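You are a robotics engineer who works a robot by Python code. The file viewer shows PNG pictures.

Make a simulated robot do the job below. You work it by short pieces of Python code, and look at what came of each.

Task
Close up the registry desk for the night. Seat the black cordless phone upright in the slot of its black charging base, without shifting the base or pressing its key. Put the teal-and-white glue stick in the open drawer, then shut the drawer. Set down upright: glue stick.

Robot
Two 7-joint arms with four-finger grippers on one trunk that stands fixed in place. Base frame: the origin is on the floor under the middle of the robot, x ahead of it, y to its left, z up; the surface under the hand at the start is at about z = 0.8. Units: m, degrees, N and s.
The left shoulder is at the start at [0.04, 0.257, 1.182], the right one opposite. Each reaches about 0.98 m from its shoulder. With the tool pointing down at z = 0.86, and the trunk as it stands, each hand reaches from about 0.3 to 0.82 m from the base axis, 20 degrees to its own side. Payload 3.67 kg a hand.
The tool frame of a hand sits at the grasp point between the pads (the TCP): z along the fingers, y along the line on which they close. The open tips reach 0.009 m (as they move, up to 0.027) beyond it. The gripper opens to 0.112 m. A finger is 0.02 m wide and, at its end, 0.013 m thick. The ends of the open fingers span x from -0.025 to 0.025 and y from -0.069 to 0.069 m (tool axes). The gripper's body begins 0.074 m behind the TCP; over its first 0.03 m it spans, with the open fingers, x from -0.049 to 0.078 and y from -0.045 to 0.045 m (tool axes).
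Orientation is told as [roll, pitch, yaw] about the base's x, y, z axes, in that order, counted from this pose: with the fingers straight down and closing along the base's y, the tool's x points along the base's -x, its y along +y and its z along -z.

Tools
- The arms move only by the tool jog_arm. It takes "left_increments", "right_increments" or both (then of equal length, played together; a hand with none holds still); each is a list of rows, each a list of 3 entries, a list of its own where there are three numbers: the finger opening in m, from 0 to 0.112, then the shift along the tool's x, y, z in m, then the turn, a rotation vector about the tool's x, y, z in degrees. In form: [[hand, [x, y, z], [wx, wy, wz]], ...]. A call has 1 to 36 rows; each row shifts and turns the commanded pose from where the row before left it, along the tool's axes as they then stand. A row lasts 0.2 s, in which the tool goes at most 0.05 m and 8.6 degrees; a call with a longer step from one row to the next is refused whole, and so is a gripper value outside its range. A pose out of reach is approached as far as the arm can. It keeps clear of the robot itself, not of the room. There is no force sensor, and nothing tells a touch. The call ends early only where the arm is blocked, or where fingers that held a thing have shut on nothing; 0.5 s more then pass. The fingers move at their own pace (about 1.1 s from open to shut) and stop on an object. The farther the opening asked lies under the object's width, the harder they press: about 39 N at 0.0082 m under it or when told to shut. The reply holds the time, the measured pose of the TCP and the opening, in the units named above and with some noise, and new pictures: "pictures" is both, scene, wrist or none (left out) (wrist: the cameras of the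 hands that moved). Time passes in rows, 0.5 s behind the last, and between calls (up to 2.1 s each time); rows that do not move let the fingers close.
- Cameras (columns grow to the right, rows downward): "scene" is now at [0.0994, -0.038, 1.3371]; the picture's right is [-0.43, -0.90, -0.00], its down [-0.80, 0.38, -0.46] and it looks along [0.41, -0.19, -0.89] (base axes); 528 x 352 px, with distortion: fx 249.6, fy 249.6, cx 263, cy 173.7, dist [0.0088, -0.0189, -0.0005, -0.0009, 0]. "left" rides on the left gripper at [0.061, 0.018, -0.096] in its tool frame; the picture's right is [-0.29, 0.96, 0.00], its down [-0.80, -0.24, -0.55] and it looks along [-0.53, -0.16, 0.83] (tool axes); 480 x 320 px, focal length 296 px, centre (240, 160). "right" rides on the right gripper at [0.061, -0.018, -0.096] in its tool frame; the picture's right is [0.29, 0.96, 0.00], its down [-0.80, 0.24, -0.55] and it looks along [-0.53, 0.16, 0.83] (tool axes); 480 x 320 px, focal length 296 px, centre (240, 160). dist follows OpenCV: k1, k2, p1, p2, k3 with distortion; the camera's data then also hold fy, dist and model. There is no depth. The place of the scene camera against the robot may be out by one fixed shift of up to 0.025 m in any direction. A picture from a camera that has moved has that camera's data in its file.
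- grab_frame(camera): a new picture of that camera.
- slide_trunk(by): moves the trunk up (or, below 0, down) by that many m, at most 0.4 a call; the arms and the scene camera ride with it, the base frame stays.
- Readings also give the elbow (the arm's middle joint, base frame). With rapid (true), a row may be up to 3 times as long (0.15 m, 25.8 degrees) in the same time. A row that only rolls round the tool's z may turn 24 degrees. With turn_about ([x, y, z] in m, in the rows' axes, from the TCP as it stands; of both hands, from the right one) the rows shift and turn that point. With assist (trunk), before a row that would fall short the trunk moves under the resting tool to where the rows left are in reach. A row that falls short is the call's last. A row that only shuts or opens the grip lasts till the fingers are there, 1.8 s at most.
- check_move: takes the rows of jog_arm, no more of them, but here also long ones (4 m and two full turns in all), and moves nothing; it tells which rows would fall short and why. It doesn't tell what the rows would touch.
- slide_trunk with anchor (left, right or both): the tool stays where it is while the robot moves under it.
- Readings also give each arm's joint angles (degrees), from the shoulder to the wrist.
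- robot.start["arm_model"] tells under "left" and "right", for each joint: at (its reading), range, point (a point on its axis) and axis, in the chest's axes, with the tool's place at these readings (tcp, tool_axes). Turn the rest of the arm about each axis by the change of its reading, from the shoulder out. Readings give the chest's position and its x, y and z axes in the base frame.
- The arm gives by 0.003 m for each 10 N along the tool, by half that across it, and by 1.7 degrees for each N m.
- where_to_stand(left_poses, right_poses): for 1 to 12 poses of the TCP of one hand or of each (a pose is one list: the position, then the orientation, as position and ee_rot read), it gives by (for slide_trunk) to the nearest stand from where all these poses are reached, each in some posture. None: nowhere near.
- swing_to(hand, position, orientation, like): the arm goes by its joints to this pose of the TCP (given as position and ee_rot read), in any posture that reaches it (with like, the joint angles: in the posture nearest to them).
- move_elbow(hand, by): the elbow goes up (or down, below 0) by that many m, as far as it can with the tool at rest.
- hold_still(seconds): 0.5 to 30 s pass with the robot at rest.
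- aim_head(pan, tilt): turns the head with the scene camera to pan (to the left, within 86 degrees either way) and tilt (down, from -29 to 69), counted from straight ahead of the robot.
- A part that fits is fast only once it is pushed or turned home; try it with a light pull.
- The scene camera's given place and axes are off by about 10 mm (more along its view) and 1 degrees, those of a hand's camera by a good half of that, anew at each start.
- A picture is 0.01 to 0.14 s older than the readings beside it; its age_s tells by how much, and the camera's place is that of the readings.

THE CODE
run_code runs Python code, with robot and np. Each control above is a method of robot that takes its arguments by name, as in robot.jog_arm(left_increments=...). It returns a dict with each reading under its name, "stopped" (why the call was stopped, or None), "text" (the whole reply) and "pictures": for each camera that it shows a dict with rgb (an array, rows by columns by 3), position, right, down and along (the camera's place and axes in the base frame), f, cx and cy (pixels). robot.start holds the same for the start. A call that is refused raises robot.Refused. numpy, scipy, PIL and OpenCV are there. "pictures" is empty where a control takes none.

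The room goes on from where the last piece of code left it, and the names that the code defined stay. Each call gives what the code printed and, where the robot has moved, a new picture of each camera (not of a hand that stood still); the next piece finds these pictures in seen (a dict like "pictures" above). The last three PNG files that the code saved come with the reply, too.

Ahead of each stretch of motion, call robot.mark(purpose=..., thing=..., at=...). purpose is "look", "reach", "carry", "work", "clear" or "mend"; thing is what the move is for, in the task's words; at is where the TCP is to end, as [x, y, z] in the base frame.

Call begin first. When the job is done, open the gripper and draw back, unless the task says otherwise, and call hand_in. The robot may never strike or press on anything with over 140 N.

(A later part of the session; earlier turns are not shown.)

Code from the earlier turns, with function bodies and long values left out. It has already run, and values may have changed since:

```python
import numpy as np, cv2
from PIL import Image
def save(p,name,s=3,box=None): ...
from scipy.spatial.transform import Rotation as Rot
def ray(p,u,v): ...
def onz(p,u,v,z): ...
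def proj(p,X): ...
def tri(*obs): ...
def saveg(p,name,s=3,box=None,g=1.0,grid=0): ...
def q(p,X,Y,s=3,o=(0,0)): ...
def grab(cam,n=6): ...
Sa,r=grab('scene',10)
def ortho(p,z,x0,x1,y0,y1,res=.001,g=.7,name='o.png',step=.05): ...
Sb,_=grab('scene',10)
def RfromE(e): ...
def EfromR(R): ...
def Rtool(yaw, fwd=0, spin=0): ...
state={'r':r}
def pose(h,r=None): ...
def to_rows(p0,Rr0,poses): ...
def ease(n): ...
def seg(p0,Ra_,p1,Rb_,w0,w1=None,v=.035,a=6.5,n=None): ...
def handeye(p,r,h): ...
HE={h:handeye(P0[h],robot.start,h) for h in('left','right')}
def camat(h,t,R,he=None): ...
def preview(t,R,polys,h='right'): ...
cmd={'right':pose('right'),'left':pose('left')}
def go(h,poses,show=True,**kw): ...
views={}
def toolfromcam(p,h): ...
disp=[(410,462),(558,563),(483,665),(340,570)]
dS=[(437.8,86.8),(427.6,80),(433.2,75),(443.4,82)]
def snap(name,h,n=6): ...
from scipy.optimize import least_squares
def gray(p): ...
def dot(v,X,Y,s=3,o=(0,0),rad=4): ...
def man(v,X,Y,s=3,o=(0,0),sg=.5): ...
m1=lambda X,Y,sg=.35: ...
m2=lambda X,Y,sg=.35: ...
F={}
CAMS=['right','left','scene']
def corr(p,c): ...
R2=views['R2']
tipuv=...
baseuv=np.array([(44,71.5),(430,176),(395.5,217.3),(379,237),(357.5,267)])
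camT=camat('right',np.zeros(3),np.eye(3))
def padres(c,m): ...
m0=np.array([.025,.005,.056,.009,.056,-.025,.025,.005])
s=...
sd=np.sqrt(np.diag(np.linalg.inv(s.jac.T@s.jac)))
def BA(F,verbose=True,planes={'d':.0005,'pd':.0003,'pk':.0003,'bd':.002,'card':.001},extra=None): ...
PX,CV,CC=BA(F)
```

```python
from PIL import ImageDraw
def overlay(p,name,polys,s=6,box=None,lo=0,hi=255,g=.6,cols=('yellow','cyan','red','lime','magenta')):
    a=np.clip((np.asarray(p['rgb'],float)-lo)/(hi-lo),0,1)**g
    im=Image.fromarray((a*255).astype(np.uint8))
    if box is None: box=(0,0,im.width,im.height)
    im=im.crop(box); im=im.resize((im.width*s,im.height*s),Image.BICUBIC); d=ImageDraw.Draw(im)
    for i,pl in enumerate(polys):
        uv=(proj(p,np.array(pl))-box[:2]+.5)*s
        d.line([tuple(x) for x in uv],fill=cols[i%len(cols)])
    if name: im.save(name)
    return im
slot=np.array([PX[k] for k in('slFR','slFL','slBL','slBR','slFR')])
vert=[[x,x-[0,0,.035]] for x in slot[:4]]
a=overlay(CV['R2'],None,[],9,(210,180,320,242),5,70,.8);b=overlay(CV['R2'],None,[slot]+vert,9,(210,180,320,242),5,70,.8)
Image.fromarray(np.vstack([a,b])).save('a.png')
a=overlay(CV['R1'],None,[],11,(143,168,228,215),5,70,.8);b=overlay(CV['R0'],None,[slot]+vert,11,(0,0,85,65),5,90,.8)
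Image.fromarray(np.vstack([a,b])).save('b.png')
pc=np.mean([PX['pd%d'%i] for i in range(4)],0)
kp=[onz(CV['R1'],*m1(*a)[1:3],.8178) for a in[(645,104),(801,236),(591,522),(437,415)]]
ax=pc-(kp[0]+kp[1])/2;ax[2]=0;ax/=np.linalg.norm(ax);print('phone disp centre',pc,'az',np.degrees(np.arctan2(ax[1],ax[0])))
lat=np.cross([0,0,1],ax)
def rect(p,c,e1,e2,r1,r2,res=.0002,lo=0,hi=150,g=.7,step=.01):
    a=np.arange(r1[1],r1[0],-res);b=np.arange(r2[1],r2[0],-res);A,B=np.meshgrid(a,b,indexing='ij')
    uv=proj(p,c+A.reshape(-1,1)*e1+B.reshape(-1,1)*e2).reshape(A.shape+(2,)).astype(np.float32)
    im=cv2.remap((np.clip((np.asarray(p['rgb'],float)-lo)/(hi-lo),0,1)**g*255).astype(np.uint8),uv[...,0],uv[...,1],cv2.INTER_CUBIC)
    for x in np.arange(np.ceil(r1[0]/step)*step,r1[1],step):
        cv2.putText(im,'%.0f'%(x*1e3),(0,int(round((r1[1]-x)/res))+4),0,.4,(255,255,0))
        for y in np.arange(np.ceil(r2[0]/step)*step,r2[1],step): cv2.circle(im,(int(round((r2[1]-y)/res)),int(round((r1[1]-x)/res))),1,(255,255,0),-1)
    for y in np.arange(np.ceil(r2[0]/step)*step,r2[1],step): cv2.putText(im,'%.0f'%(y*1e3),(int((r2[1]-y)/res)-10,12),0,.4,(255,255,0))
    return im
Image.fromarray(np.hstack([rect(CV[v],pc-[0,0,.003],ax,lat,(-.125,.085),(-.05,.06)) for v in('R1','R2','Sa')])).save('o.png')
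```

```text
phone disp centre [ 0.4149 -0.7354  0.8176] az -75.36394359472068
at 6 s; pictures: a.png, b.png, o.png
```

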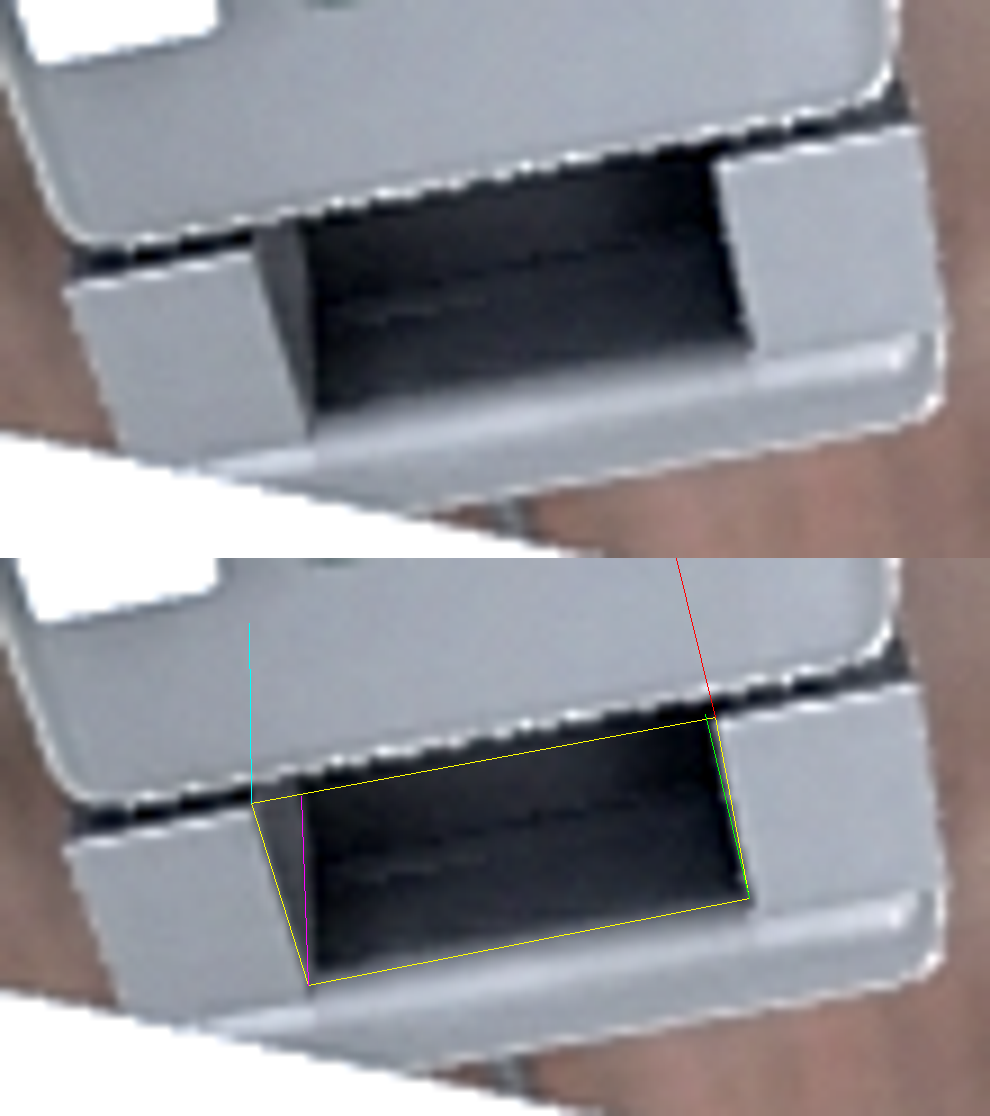

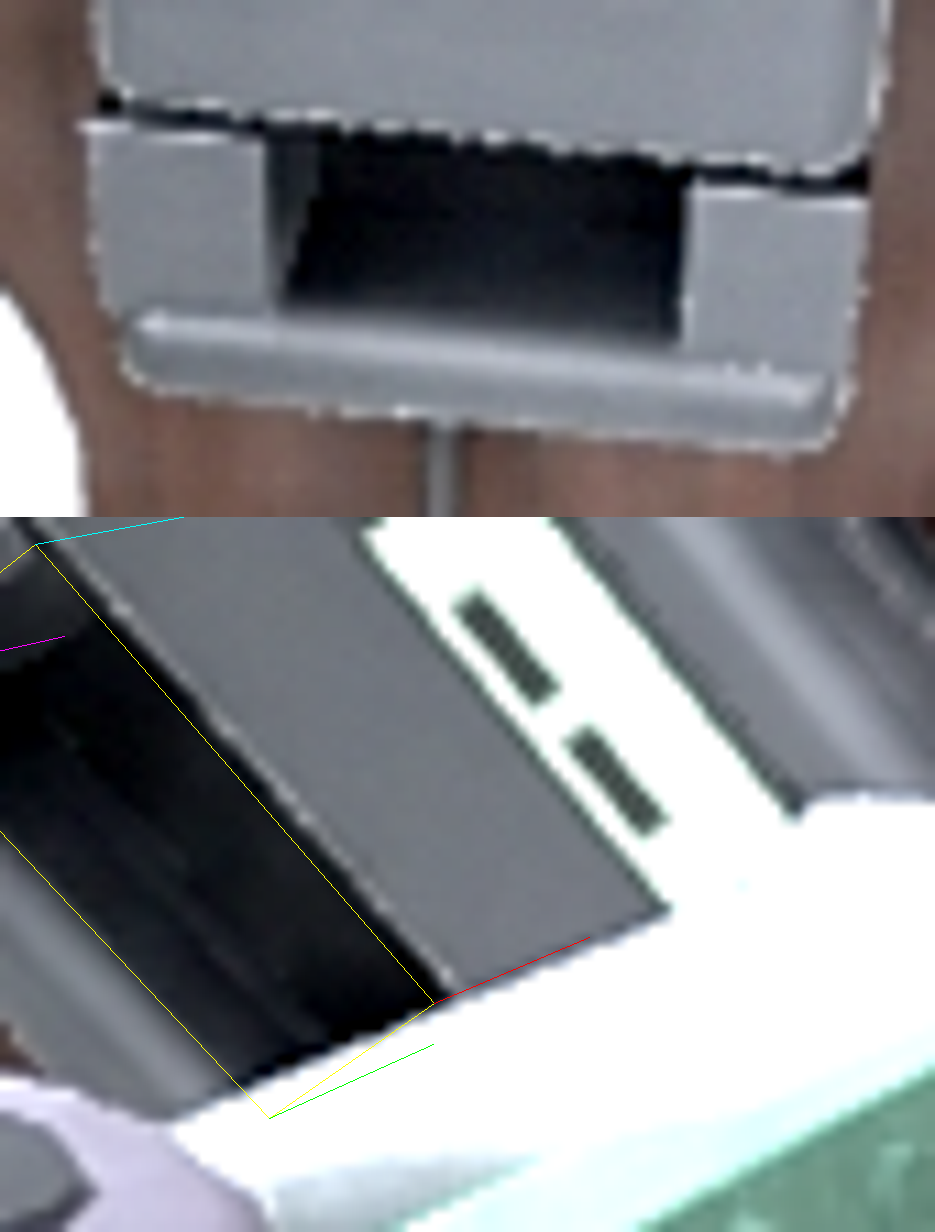

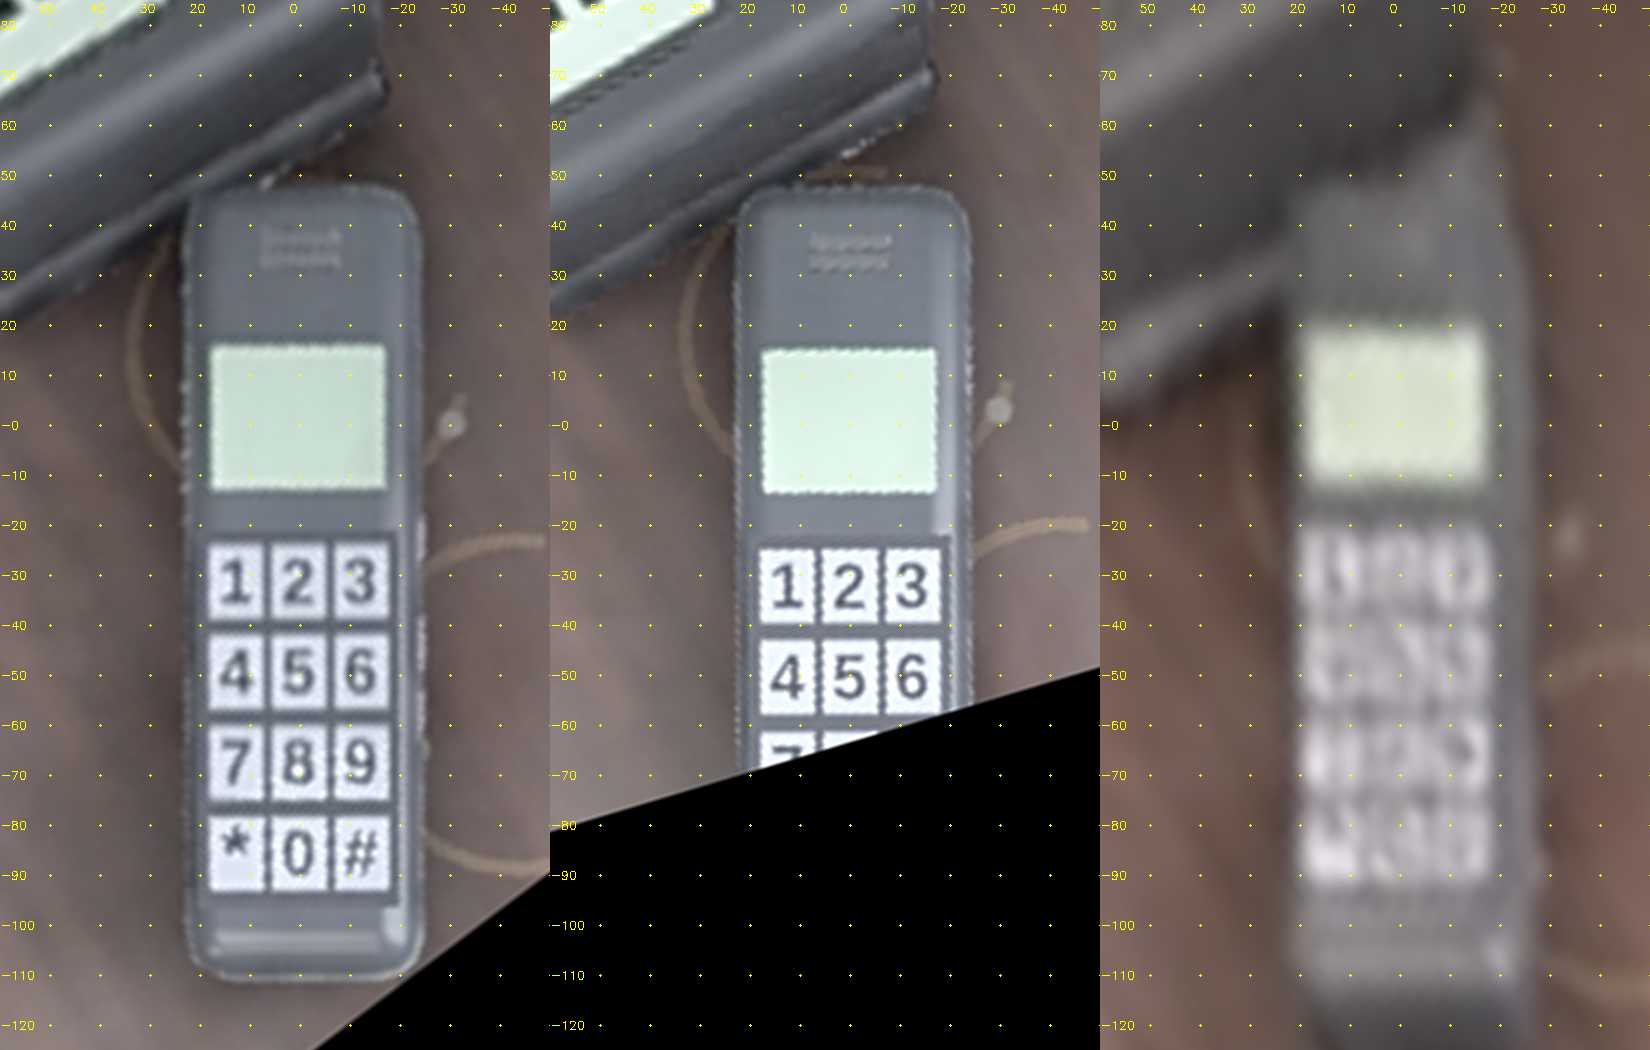

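```python
bl=(PX['bd1']-PX['bd0']+PX['bd2']-PX['bd3']+PX['sideFL']-PX['sideFR']);bl[2]=0;bl/=np.linalg.norm(bl);bf=np.cross(bl,[0,0,1])
print('base az',np.degrees(np.arctan2(bf[1],bf[0])))
sc=slot[:4].mean(0);print('slot',sc)
for uv,z in[((300,808),.795),((750,707),.795),((795,835),.833),((235,948),.833)]:
    X=onz(CV['R2'],*m2(*uv)[1:3],z);print('base frame',(X-sc)@bf,(X-sc)@bl,'phone frame',(X-pc)@ax,(X-pc)@lat)
def now(h):
    p,_=grab(h,2); return toolfromcam(p,h)
azp=np.degrees(np.arctan2(ax[1],ax[0]))
Rg=Rtool(azp,-15)
tipc=pc-.018*ax;tipc[2]=.7923+.0035+.0065
tg=tipc-.030*Rg[:,2];print('grasp',tg)
cmd['right']=now('right');print(cmd['right'][0])
robot.mark(purpose='reach',thing='black cordless phone',at=[float(x) for x in tg])
r=go('right',seg(*cmd['right'],tg+[0,0,.055]+.005*ax,Rg,.10,.072,v=.03,a=5))
p=snap('R3','right'); saveg(p,'r.png',3,g=.65)
saveg(p,'r2.png',6,(165,0,335,250),g=.55,grid=10)
```

```text
base az -45.31408530313286
slot [ 0.51   -0.8384  0.8347]
base frame -0.08337856549311388 -0.03504372249549716 phone frame 0.06911132821610134 -0.006086083697226097
base frame -0.08369693206150426 0.04410341805696894 phone frame 0.029202552115435692 0.062263464984902234
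base frame -0.07894596626809365 0.04437503396215106 phone frame 0.03317892790982227 0.0648776353527096
base frame -0.07996391096109733 -0.044282243031035055 phone frame 0.07669323970433253 -0.012372954575747832
grasp [ 0.4123 -0.7255  0.8313]
[ 0.4036 -0.7229  0.9651]
stopped: None | t 6.9 pos [ 0.4161 -0.731   0.8852] rot [-0.5, 15.0, -75.3] w 0.0727 
 joints [17.0, 88.9, -26.8, 68.3, 104.3, -89.7, 52.7] elbow [0.0758, -0.6076, 1.1701] chest [0.0049, -0.0037, 1.1807]
 err mm [ 2.5 -0.7 -1.1] deg [-0.12  0.47  0.19]
R3 tool [ 0.415  -0.7324  0.8839] [ -0.4766  15.107  -75.2907]
at 7 s; pictures: scene, right, r.png, r2.png
```

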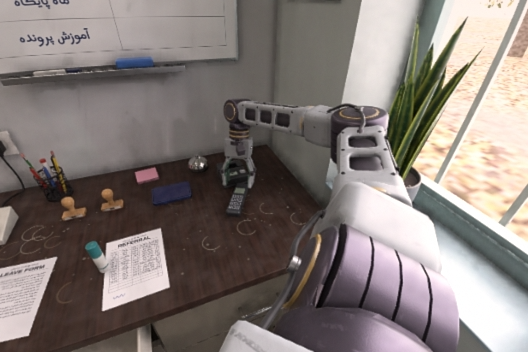

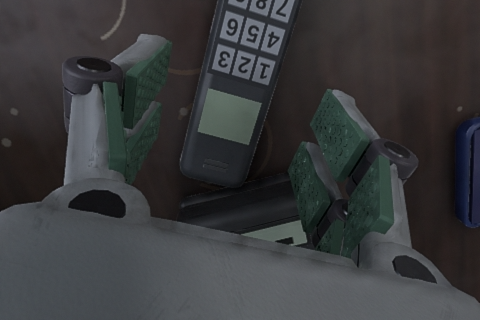

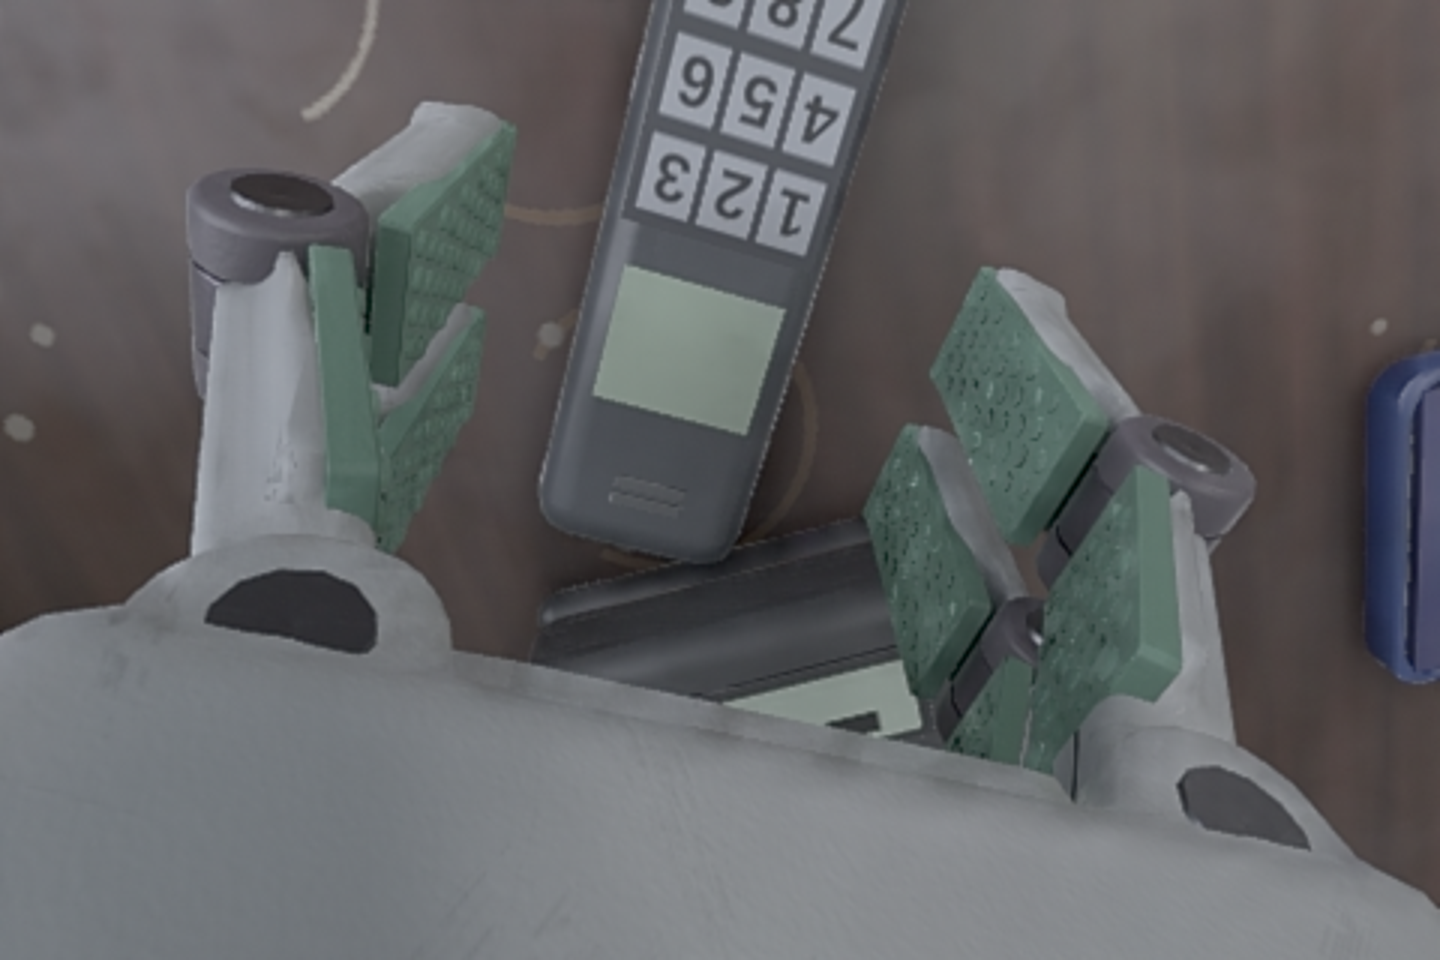

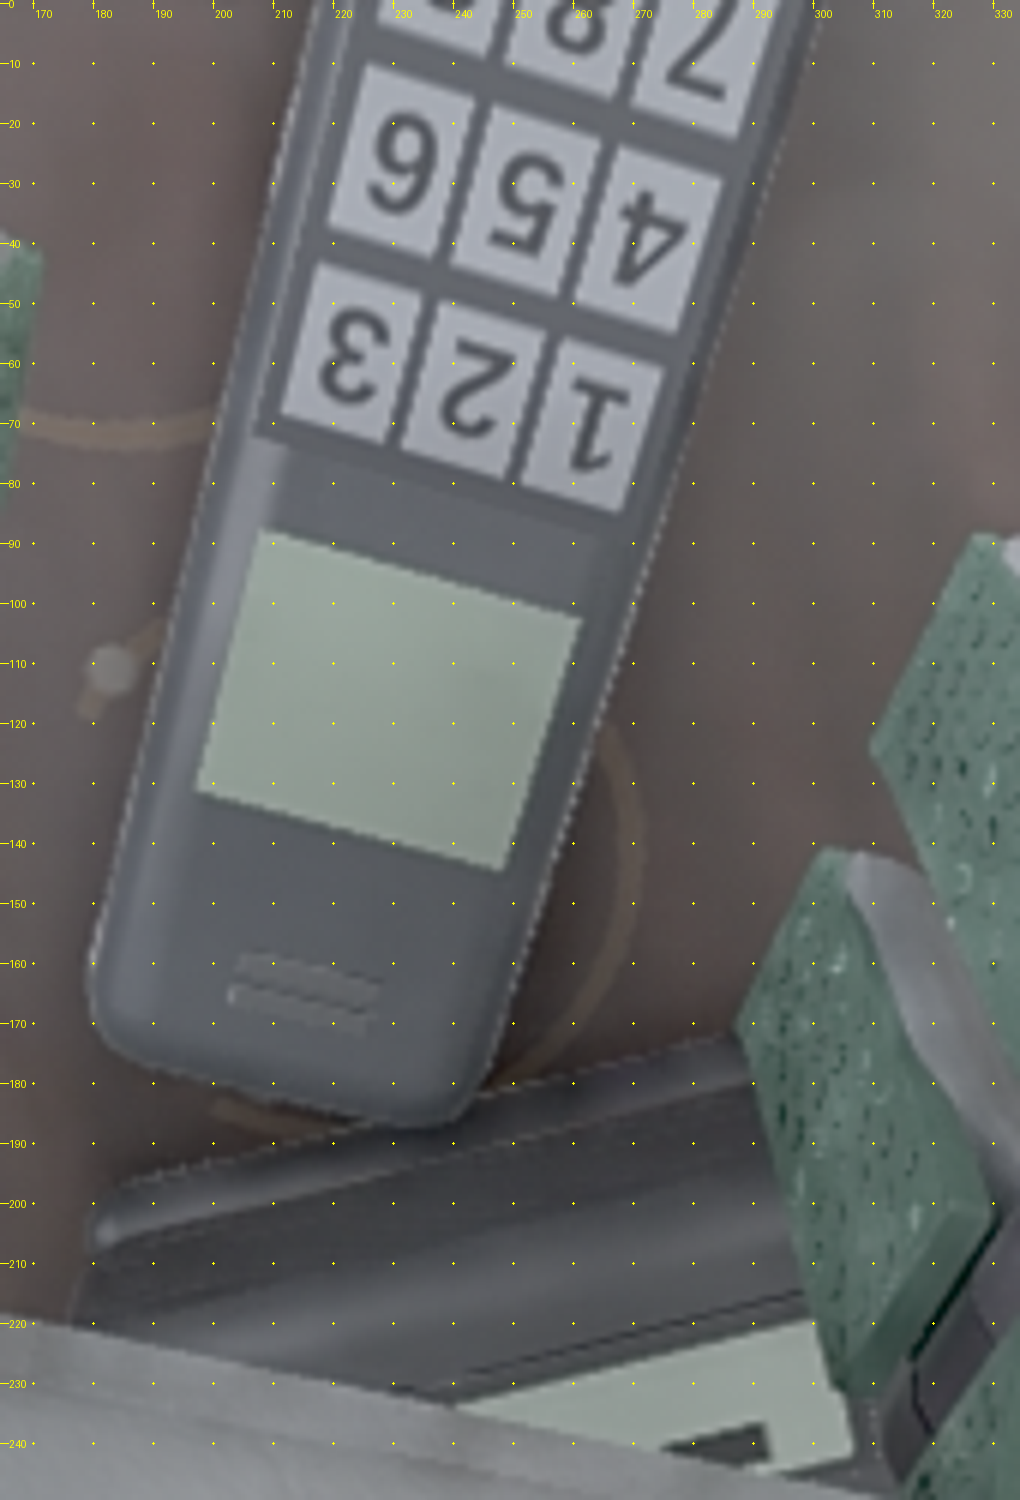

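```python
r=robot.hold_still(seconds=.5);state['r']=r;print(r['right_position'],r['right_ee_rot'],r['right_width'],r['chest position'])
t,R=now('right');print(t,EfromR(R))
m3=lambda X,Y,sg=.35:man('R3',X,Y,6,(165,0),sg)
for i,a in enumerate([(258,527),(584,618),(503,872),(194,790)]):F['pd%d'%i].append(m3(*a))
F['pk3'].append(m3(279,414));F['pk1'].append(m3(621,513));F['pk6'].append(m3(325,224));F['pk4'].append(m3(725,178))
F['dI'].append(m3(110,671));F['dJ'].append(man('R3',20,428,sg=.3)) if False else None
F['dB'].append(dot('R3',1379,326,rad=5)) if False else None
c3=corr(views['R3'],CC['right'])
for k in('dB','dG','dJ','dK','dr1','bd1','bd2','pd0','pd2'):print(k,(proj(c3,PX[k])[0]+.5)*3)
```

```text
[0.4165, -0.7314, 0.8854] [-0.5, 14.9, -75.4] 0.0727 [0.0047, -0.0036, 1.1807]
[ 0.4144 -0.7322  0.885 ] [ -0.3033  14.7899 -75.2326]
dB [1036.8403  448.2897]
dG [1377.7904  327.2429]
dJ [331.7084 676.324 ]
dK [393.9805 773.4478]
dr1 [303.6663 116.6   ]
bd1 [907.4695 656.4257]
bd2 [923.3535 727.6542]
pd0 [622.4577 264.9123]
pd2 [746.7382 436.6673]
at 7 s; pictures: scene
```

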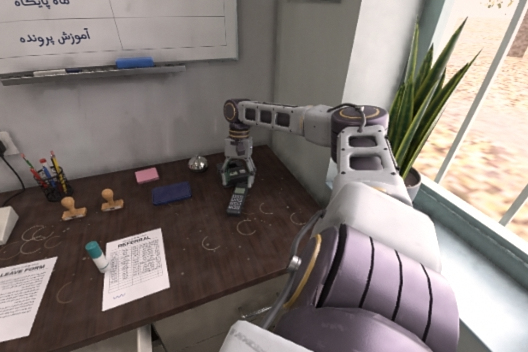

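```python
def setpose(v,pos,e):
    p=views[v]; p.setdefault('raw',{k:p[k] for k in('position','right','down','along')})
    p['tool']=(np.array(pos,float),RfromE(e)); p.update(camat(p['hand'],*p['tool']))
for v,pos,e in[('R0',(0.4174,-0.5671,1.1318),(.2,.1,0)),('R1',(0.3938,-0.6425,1.0553),(-.3,-.3,-55)),('R2',(0.4059,-0.7221,0.9662),(.1,3.1,-75.1)),('R3',(0.4164,-0.7313,0.8853),(-.5,14.95,-75.35))]:
    setpose(v,pos,e); t,R=views[v]['tool']; print(v,R.T@(views[v]['raw']['position']-t))
F['dG'].append(dot('R3',1379,326,rad=5));F['dr1'].append(man('R3',304,117));F['bd2'].append(m3(855,1454))
PX,CV,CC=BA(F)
cT=corr(camT,CC['right']);print('cam in tool',cT['position'])
def padfit(uv,y0):
    def f(m):
        T=np.array([[x+m[3],y,m[2]] for y in(m[0],m[1]) for x in(.0246,.0053,-.0053,-.0246)]); d=proj(cT,T)-uv; return d[~np.isnan(d)]
    s=least_squares(f,[-y0,y0,.02,0]);print('pads y-,y+,z,dx',s.x,np.round(s.fun,1))
padfit(np.array([(516,127),(499,245),(485,317),(472,413),(980,268),(930,375),(905,426),(862,513)])/3-.5,.036)
```

```text
R0 [ 0.0626 -0.0164 -0.0958]
R1 [ 0.0611 -0.0191 -0.0954]
R2 [ 0.0625 -0.0194 -0.0948]
R3 [ 0.0613 -0.0182 -0.0949]
cost 44.7889710521811 n 191 pad [ 0.0244  0.0052  0.0556  0.0119  0.0574 -0.032   0.0243  0.0053]
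right [ 0.8  6.4 -8.4] [-0.94 -0.47 -0.08] sd [0.3 1.2 1.8] [0.12 0.11 0.07]
left [ 1.8 -2.2 -3.3] [0.64 0.11 0.26] sd [2.8 2.7 2.2] [0.32 0.35 0.22]
scene [ 1.1 -9.8  8.8] [-0.28 -0.16 -1.07] sd [2.3 2.9 3. ] [0.23 0.2  0.16]
  L0 [ 0. -0. -0.] [0.01 0.   0.  ]
  R0 [ 0.1  0.1 -0.1] [-0.02  0.02  0.03]
  R1 [-0.1 -0.  -0.3] [ 0.02 -0.01 -0.03]
  R2 [ 0.1 -0.1  0.2] [-0.01  0.    0.05]
  R3 [-0.1  0.   0.1] [-0.   -0.02 -0.04]
  Sa [ 1.  -0.5 -0.4] [ 0.08  0.17 -0.02]
  Sb [-0.9  0.4  0.4] [-0.09 -0.18 -0.01]
dI [ 0.3898 -0.7525  0.7941] [0.4 0.8 2. ] [0.1, 0.2, 0.1]
drefTR [ 0.5716 -0.5008  0.7941] [1.1 0.7 2. ] [0.2, 0.2, 0.0, 0.2]
card1 [0.6518 0.1224 0.6298] [2.8 3.2 3.3] [0.1, 0.0]
card2 [0.5525 0.0227 0.6299] [1.9 2.5 3.2] [0.1, 0.1, 0.1]
card3 [ 0.4683 -0.0801  0.6297] [1.5 1.9 3.1] [0.3, 0.2, 0.2]
pd0 [ 0.3964 -0.7261  0.8199] [0.4 0.7 2. ] [0.0, 0.2, 0.3, 0.1]
pd1 [ 0.4297 -0.717   0.8199] [0.5 0.7 2. ] [0.2, 0.4, 0.3, 0.2]
pd2 [ 0.437  -0.7446  0.82  ] [0.5 0.8 2. ] [0.2, 0.1, 0.4, 0.2]
pd3 [ 0.4038 -0.7533  0.8199] [0.4 0.9 2. ] [0.2, 0.3, 0.2, 0.1]
pk3 [ 0.3929 -0.7155  0.8198] [0.4 0.7 2. ] [0.0, 0.4, 0.3]
pk1 [ 0.4275 -0.7061  0.8197] [0.5 0.7 2. ] [0.1, 0.2, 0.2]
pk6 [ 0.3882 -0.6978  0.8196] [0.4 0.6 1.9] [0.5, 0.0, 0.2]
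pk4 [ 0.419  -0.6746  0.8198] [0.5 0.6 1.9] [0.2, 0.2, 0.1]
bd0 [ 0.4559 -0.7976  0.8401] [0.9 1.5 2.7] [0.2, 0.1, 0.0]
bd1 [ 0.4885 -0.765   0.8398] [1.1 1.2 2.7] [0.2, 0.1, 0.3]
bd2 [ 0.502  -0.7784  0.8396] [1.2 1.2 2.5] [0.4, 0.1, 0.5, 0.2]
bd3 [ 0.469  -0.8106  0.8408] [1.  1.6 2.8] [0.2, 0.1, 0.4]
slFR [ 0.4825 -0.8477  0.8366] [1.9 3.2 4.3] [0.3, 0.2, 0.0]
slFL [ 0.5216 -0.8094  0.8363] [2.1 2.4 3.8] [0.4, 0.3, 0.2]
sideFR [ 0.4666 -0.8642  0.8364] [1.7 3.6 4.4] [0.3, 0.2, 0.1]
sideFL [ 0.5373 -0.7929  0.837 ] [5.7 4.8 9. ] [0.4, 0.3]
slBL [ 0.541  -0.8291  0.8374] [2.7 3.  4.2] [0.4, 0.5, 0.6]
slBR [ 0.5028 -0.8679  0.838 ] [2.5 4.1 4.7] [0.4, 0.4, 0.4]
cam in tool [ 0.0623 -0.0155 -0.1065]
pads y-,y+,z,dx [-0.0361  0.0361  0.0257  0.0001] [ 0.1 -0.3 -0.8  2.5  0.6 -1.1 -0.3  0.2  0.4 -0.4 -0.1 -0.5 -0.2 -0.1
  0.3 -0.4]
at 7 s; pictures: none, as the robot has not moved
```

```python
pc=np.mean([PX['pd%d'%i] for i in range(4)],0); zd=PX['dI'][2]
kp=[onz(CV['R1'],*m1(*a)[1:3],pc[2]) for a in[(645,104),(801,236)]]
ax=pc-(kp[0]+kp[1])/2;ax[2]=0;ax/=np.linalg.norm(ax);lat=np.cross([0,0,1],ax);azp=np.degrees(np.arctan2(ax[1],ax[0]))
Rg=Rtool(azp,-15)
tipc=pc-.017*ax;tipc[2]=zd+.0035+.0065
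tg=tipc-.0292*Rg[:,2];print('grasp',tg,azp)
cmd['right']=pose('right')
r=go('right',seg(*cmd['right'],tg,Rg,.072,.064,v=.015))
e=pose('right')[0]-tg
if np.abs(e).max()<.002:
    r=go('right',[(tg,Rg,.034)]*2)
def snap(name,h,n=6):
    p,_=grab(h,n); p['hand']=h; views[name]=p; setpose(name,state['r'][h+'_position'],state['r'][h+'_ee_rot']); return p
p=snap('R4','right'); saveg(p,'r.png',3,g=.65)
```

```text
grasp [ 0.4143 -0.7261  0.8323] -75.37010934036189
stopped: None | t 9.2 pos [ 0.4169 -0.7258  0.8352] rot [-0.1, 15.0, -75.2] w 0.0651 
 joints [14.5, 86.1, -28.2, 67.1, 103.7, -84.8, 51.5] elbow [0.0765, -0.6058, 1.15] chest [0.0047, -0.0034, 1.1807]
 err mm [2.6 0.3 2.9] deg [-0.02  0.09  0.2 ]
at 9 s; pictures: scene, right, r.png
```

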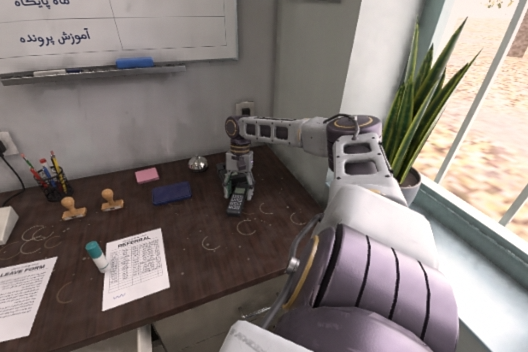

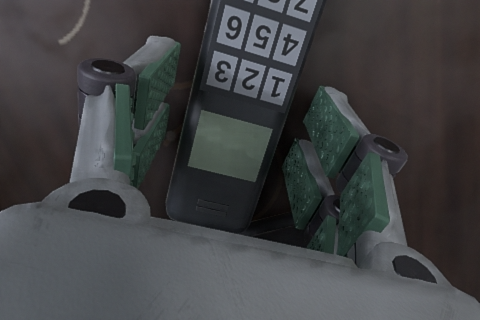

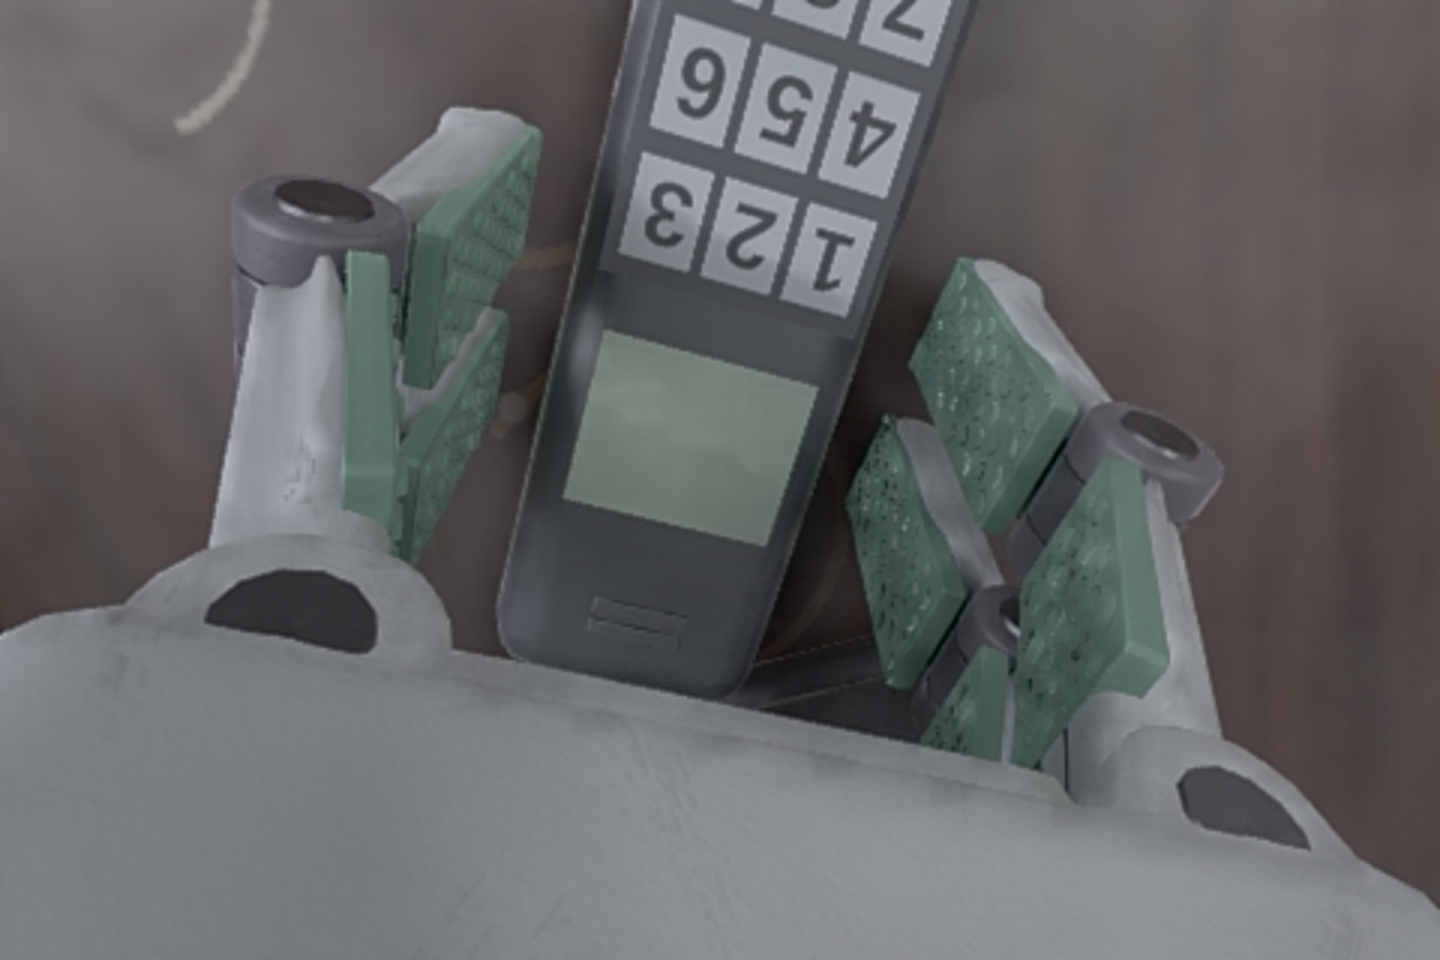

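```python
for k,a in dict(pd0=(604,329),pd1=(820,387),pd2=(765,547),pd3=(562,497),pk3=(618,253),pk1=(848,318),pk6=(650,125),pk4=(920,94),dI=(512,407),dr1=(180,128)).items(): F[k].append(man('R4',*a))
PX,CV,CC=BA(F,False);print(PX['dI'],np.mean([PX['pd%d'%i] for i in range(4)],0))
cmd['right']=pose('right')
r=go('right',[(tg,Rg,.064),(tg,Rg,.064),(tg,Rg,.034),(tg,Rg,.034)])
p=snap('R5','right'); saveg(p,'r.png',3,g=.65)
```

```text
cost 60.538210263611894 n 211 pad [ 0.0244  0.0052  0.0556  0.0107  0.0574 -0.0332  0.0243  0.0053]
right [ 0.6  7.  -9.4] [-0.96 -0.37 -0.08] sd [0.3 1.1 1.8] [0.12 0.11 0.07]
left [ 1.9 -1.8 -4.5] [0.62 0.13 0.23] sd [2.8 2.7 2.3] [0.32 0.35 0.22]
scene [  1.2 -10.2   7.9] [-0.24 -0.2  -1.09] sd [2.2 2.9 3. ] [0.23 0.19 0.16]
  L0 [ 0. -0. -0.] [0.01 0.   0.  ]
  R0 [ 0.   0.1 -0.1] [-0.05 -0.    0.02]
  R1 [-0.  -0.  -0.3] [ 0.01 -0.01 -0.03]
  R2 [ 0.3 -0.1  0.2] [0.01 0.02 0.07]
  R3 [ 0.3 -0.2  0.1] [ 0.03  0.01 -0.02]
  R4 [-2.   0.3  0. ] [-0.03 -0.04 -0.03]
  Sa [ 1.  -0.5 -0.4] [ 0.06  0.18 -0.03]
  Sb [-1.   0.4  0.4] [-0.07 -0.19 -0.  ]
[ 0.3902 -0.752   0.7955] [ 0.4171 -0.735   0.8211]
stopped: None | t 10.7 pos [ 0.4132 -0.7259  0.8329] rot [0.3, 15.0, -75.4] w 0.0481 
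 joints [13.2, 87.0, -28.6, 67.6, 105.6, -83.3, 51.4] elbow [0.0751, -0.6057, 1.1573] chest [0.0046, -0.0033, 1.1807]
 err mm [-1.1  0.2  0.6] deg [ 0.07 -0.28 -0.11]
at 11 s; pictures: scene, right, r.png
```

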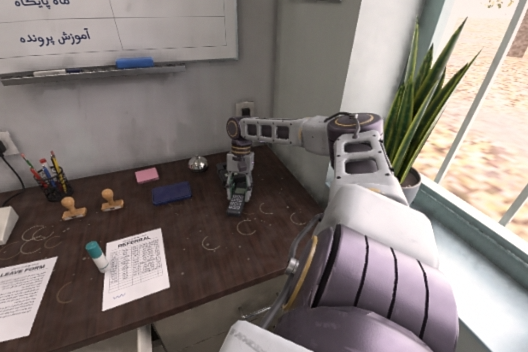

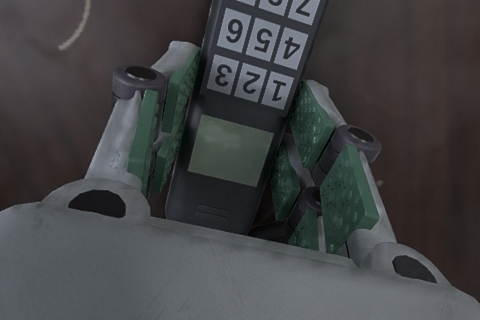

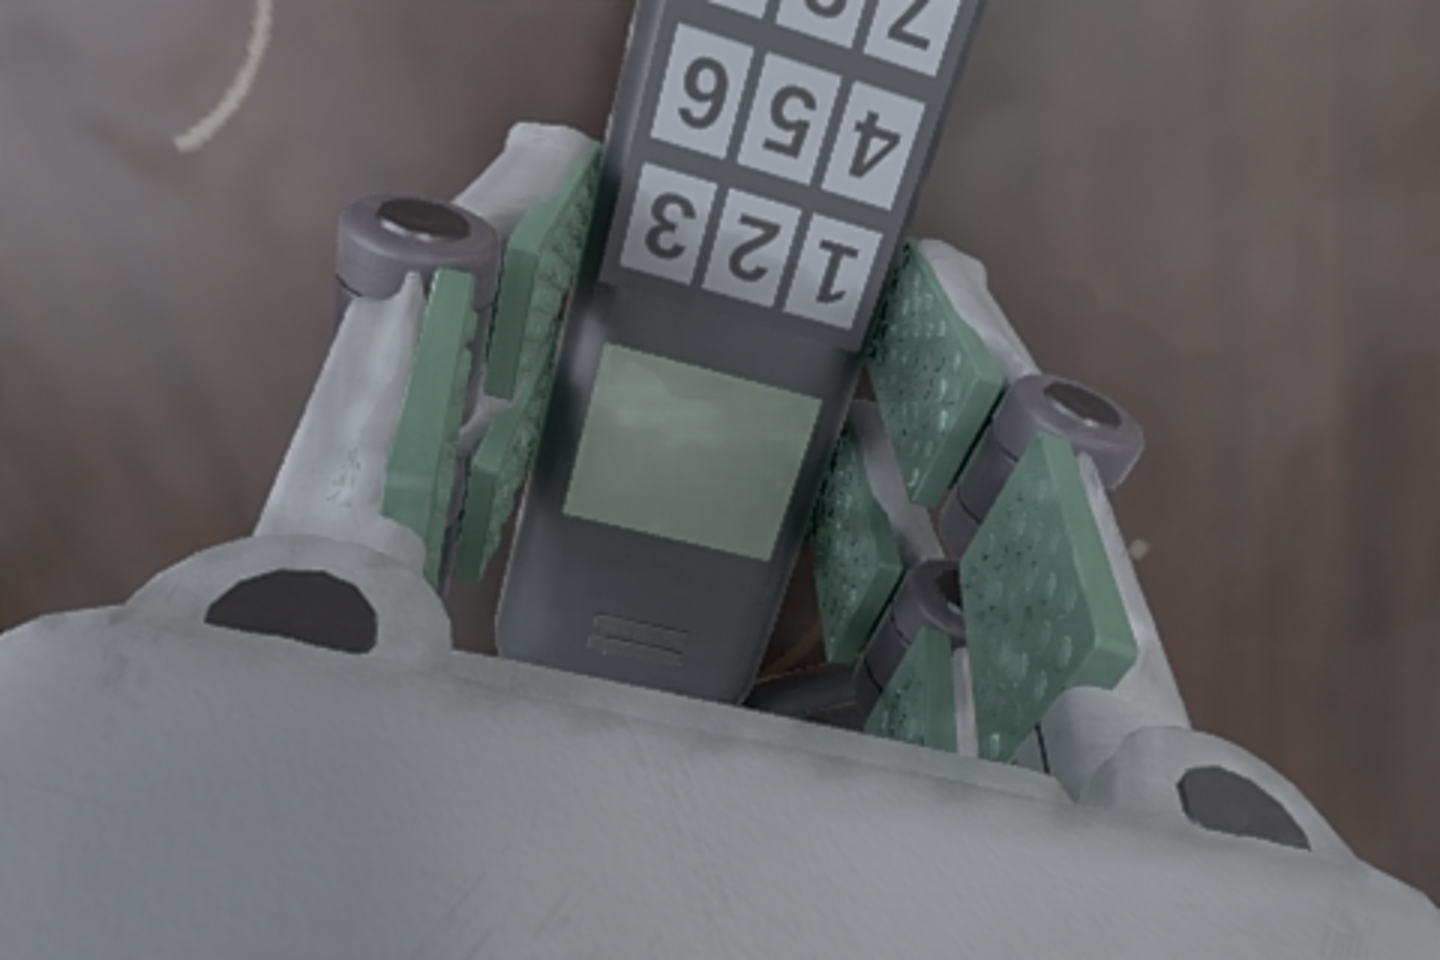

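```python
for k,a in dict(pd0=(606,343),pd1=(823,401),pd2=(768,562),pd3=(563,512),pk3=(620,265),pk1=(851,330),pk6=(650,135),pk4=(926,100),dr1=(180,146)).items():
    print(k,proj(corr(views['R5'],CC['right']),PX[k])[0]-man('R5',*a)[1:3])
for v in('R0','R1','R2','R3','R4','R5'):
    t,R=views[v]['tool'];raw=views[v]['raw'];Cw=np.stack([raw['right'],raw['down'],raw['along']],1)
    print(v,R.T@(raw['position']-t),Rot.from_matrix(R.T@Cw@HE['right'][1].T).as_rotvec(degrees=True))
sc=np.mean([PX[k] for k in('slFR','slFL','slBL','slBR')],0)
t5,R5=pose('right')
pc=np.mean([PX['pd%d'%i] for i in range(4)],0); zd=PX['dI'][2]
bot=pc-.111*ax;bot[2]=zd+.0125
botT=R5.T@(bot-t5);print('bottom in tool',botT)
Rf=Rtool(-45.3,75);tf=sc+[0,0,.015]-Rf@botT;print('above slot',tf)
def preview(t,R,polys,v='R5'):
    im=np.ascontiguousarray(views[v]['rgb']).astype(np.uint8).copy(); c=corr(camat('right',np.array(t),R),CC['right'])
    for pl in polys: cv2.polylines(im,[proj(c,pl).astype(np.int32)],True,(255,255,0),1)
    for k,X in PX.items():
        if k[0]!='p' and (X-c['position'])@c['along']>0: cv2.circle(im,tuple(int(x) for x in proj(c,X)[0]),2,(255,0,0),-1)
    return im
bs=np.array([sc+a*bf+b*bl for a,b in[(-.083,-.05),(-.083,.05),(.028,.05),(.028,-.05)]])
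sl=np.array([PX[k] for k in('slFR','slFL','slBL','slBR')])
WP=[([.41,-.715,.90],Rtool(-70,0)),([.425,-.735,.945],Rtool(-60,20)),([.45,-.765,.96],Rtool(-52,45)),([.41,-.715,.93],Rtool(-45,20))]
ims=[preview(t,R,[sl,bs]) for t,R in WP]
Image.fromarray(np.vstack([np.hstack(ims[:2]),np.hstack(ims[2:])])).save('o.png')
```

```text
pd0 [1.3158 1.0475]
pd1 [1.8655 0.4288]
pd2 [2.1344 0.5646]
pd3 [2.0766 1.3714]
pk3 [1.1751 2.0171]
pk1 [1.583  1.2844]
pk6 [1.6291 2.0678]
pk4 [1.0224 2.8499]
dr1 [-0.3455 -0.2981]
R0 [ 0.0626 -0.0164 -0.0958] [-0. -0.  0.]
R1 [ 0.0611 -0.0191 -0.0954] [-0.1127  0.1578 -0.0661]
R2 [ 0.0625 -0.0194 -0.0948] [-0.3016 -0.0095  0.0547]
R3 [ 0.0613 -0.0182 -0.0949] [-0.008   0.1565 -0.0586]
R4 [ 0.0615 -0.0204 -0.0948] [-0.1544  0.0554 -0.129 ]
R5 [ 0.0604 -0.0208 -0.0949] [-0.1954  0.1994  0.0838]
bottom in tool [0.0913 0.0011 0.0502]
above slot [ 0.4941 -0.8212  0.9545]
at 11 s; pictures: o.png
```

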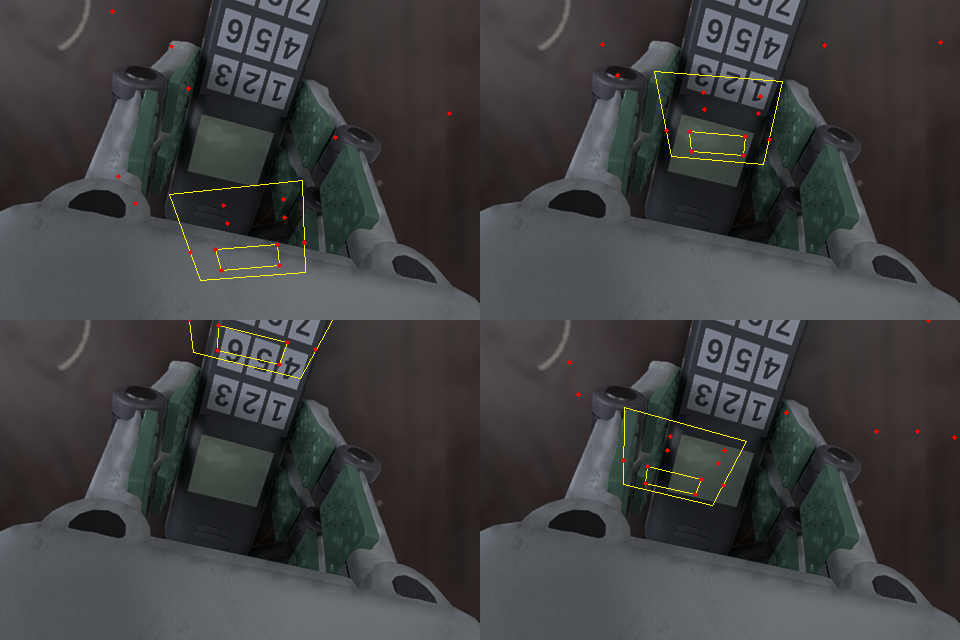

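```python
bl=(PX['bd1']-PX['bd0']+PX['bd2']-PX['bd3']+PX['sideFL']-PX['sideFR']);bl[2]=0;bl/=np.linalg.norm(bl);bf=np.cross(bl,[0,0,1])
print('base az',np.degrees(np.arctan2(bf[1],bf[0])),sc)
for k in PX:
    if k[0] in 'bs': print(k,np.round([(PX[k]-sc)@bf*1e3,(PX[k]-sc)@bl*1e3,(PX[k][2]-zd)*1e3],1))
c=sc.copy();c[2]=zd+.044
ims=[rect(CV[v],c,bf,bl,(-.045,.04),(-.06,.06),.00015,5,h,.9) for v,h in(('R1',90),('R2',80),('R0',110),('Sa',80))]
Image.fromarray(np.vstack([np.hstack(ims[:2]),np.hstack(ims[2:])])).save('o.png')
```

```text
base az -45.148995514159274 [ 0.5124 -0.8381  0.8383]
bd0 [-68.5 -10.9  45.7]
bd1 [-68.7  35.1  45.4]
bd2 [-49.5  35.2  45.1]
bd3 [-50.1 -10.9  46.4]
slFR [-14.3 -27.3  42.3]
slFL [-13.8  27.3  42. ]
sideFR [-13.9 -50.3  42.1]
sideFL [-14.3  50.1  42.6]
slBL [13.8 27.2 43.1]
slBR [ 14.3 -27.2  43.7]
at 11 s; pictures: o.png
```

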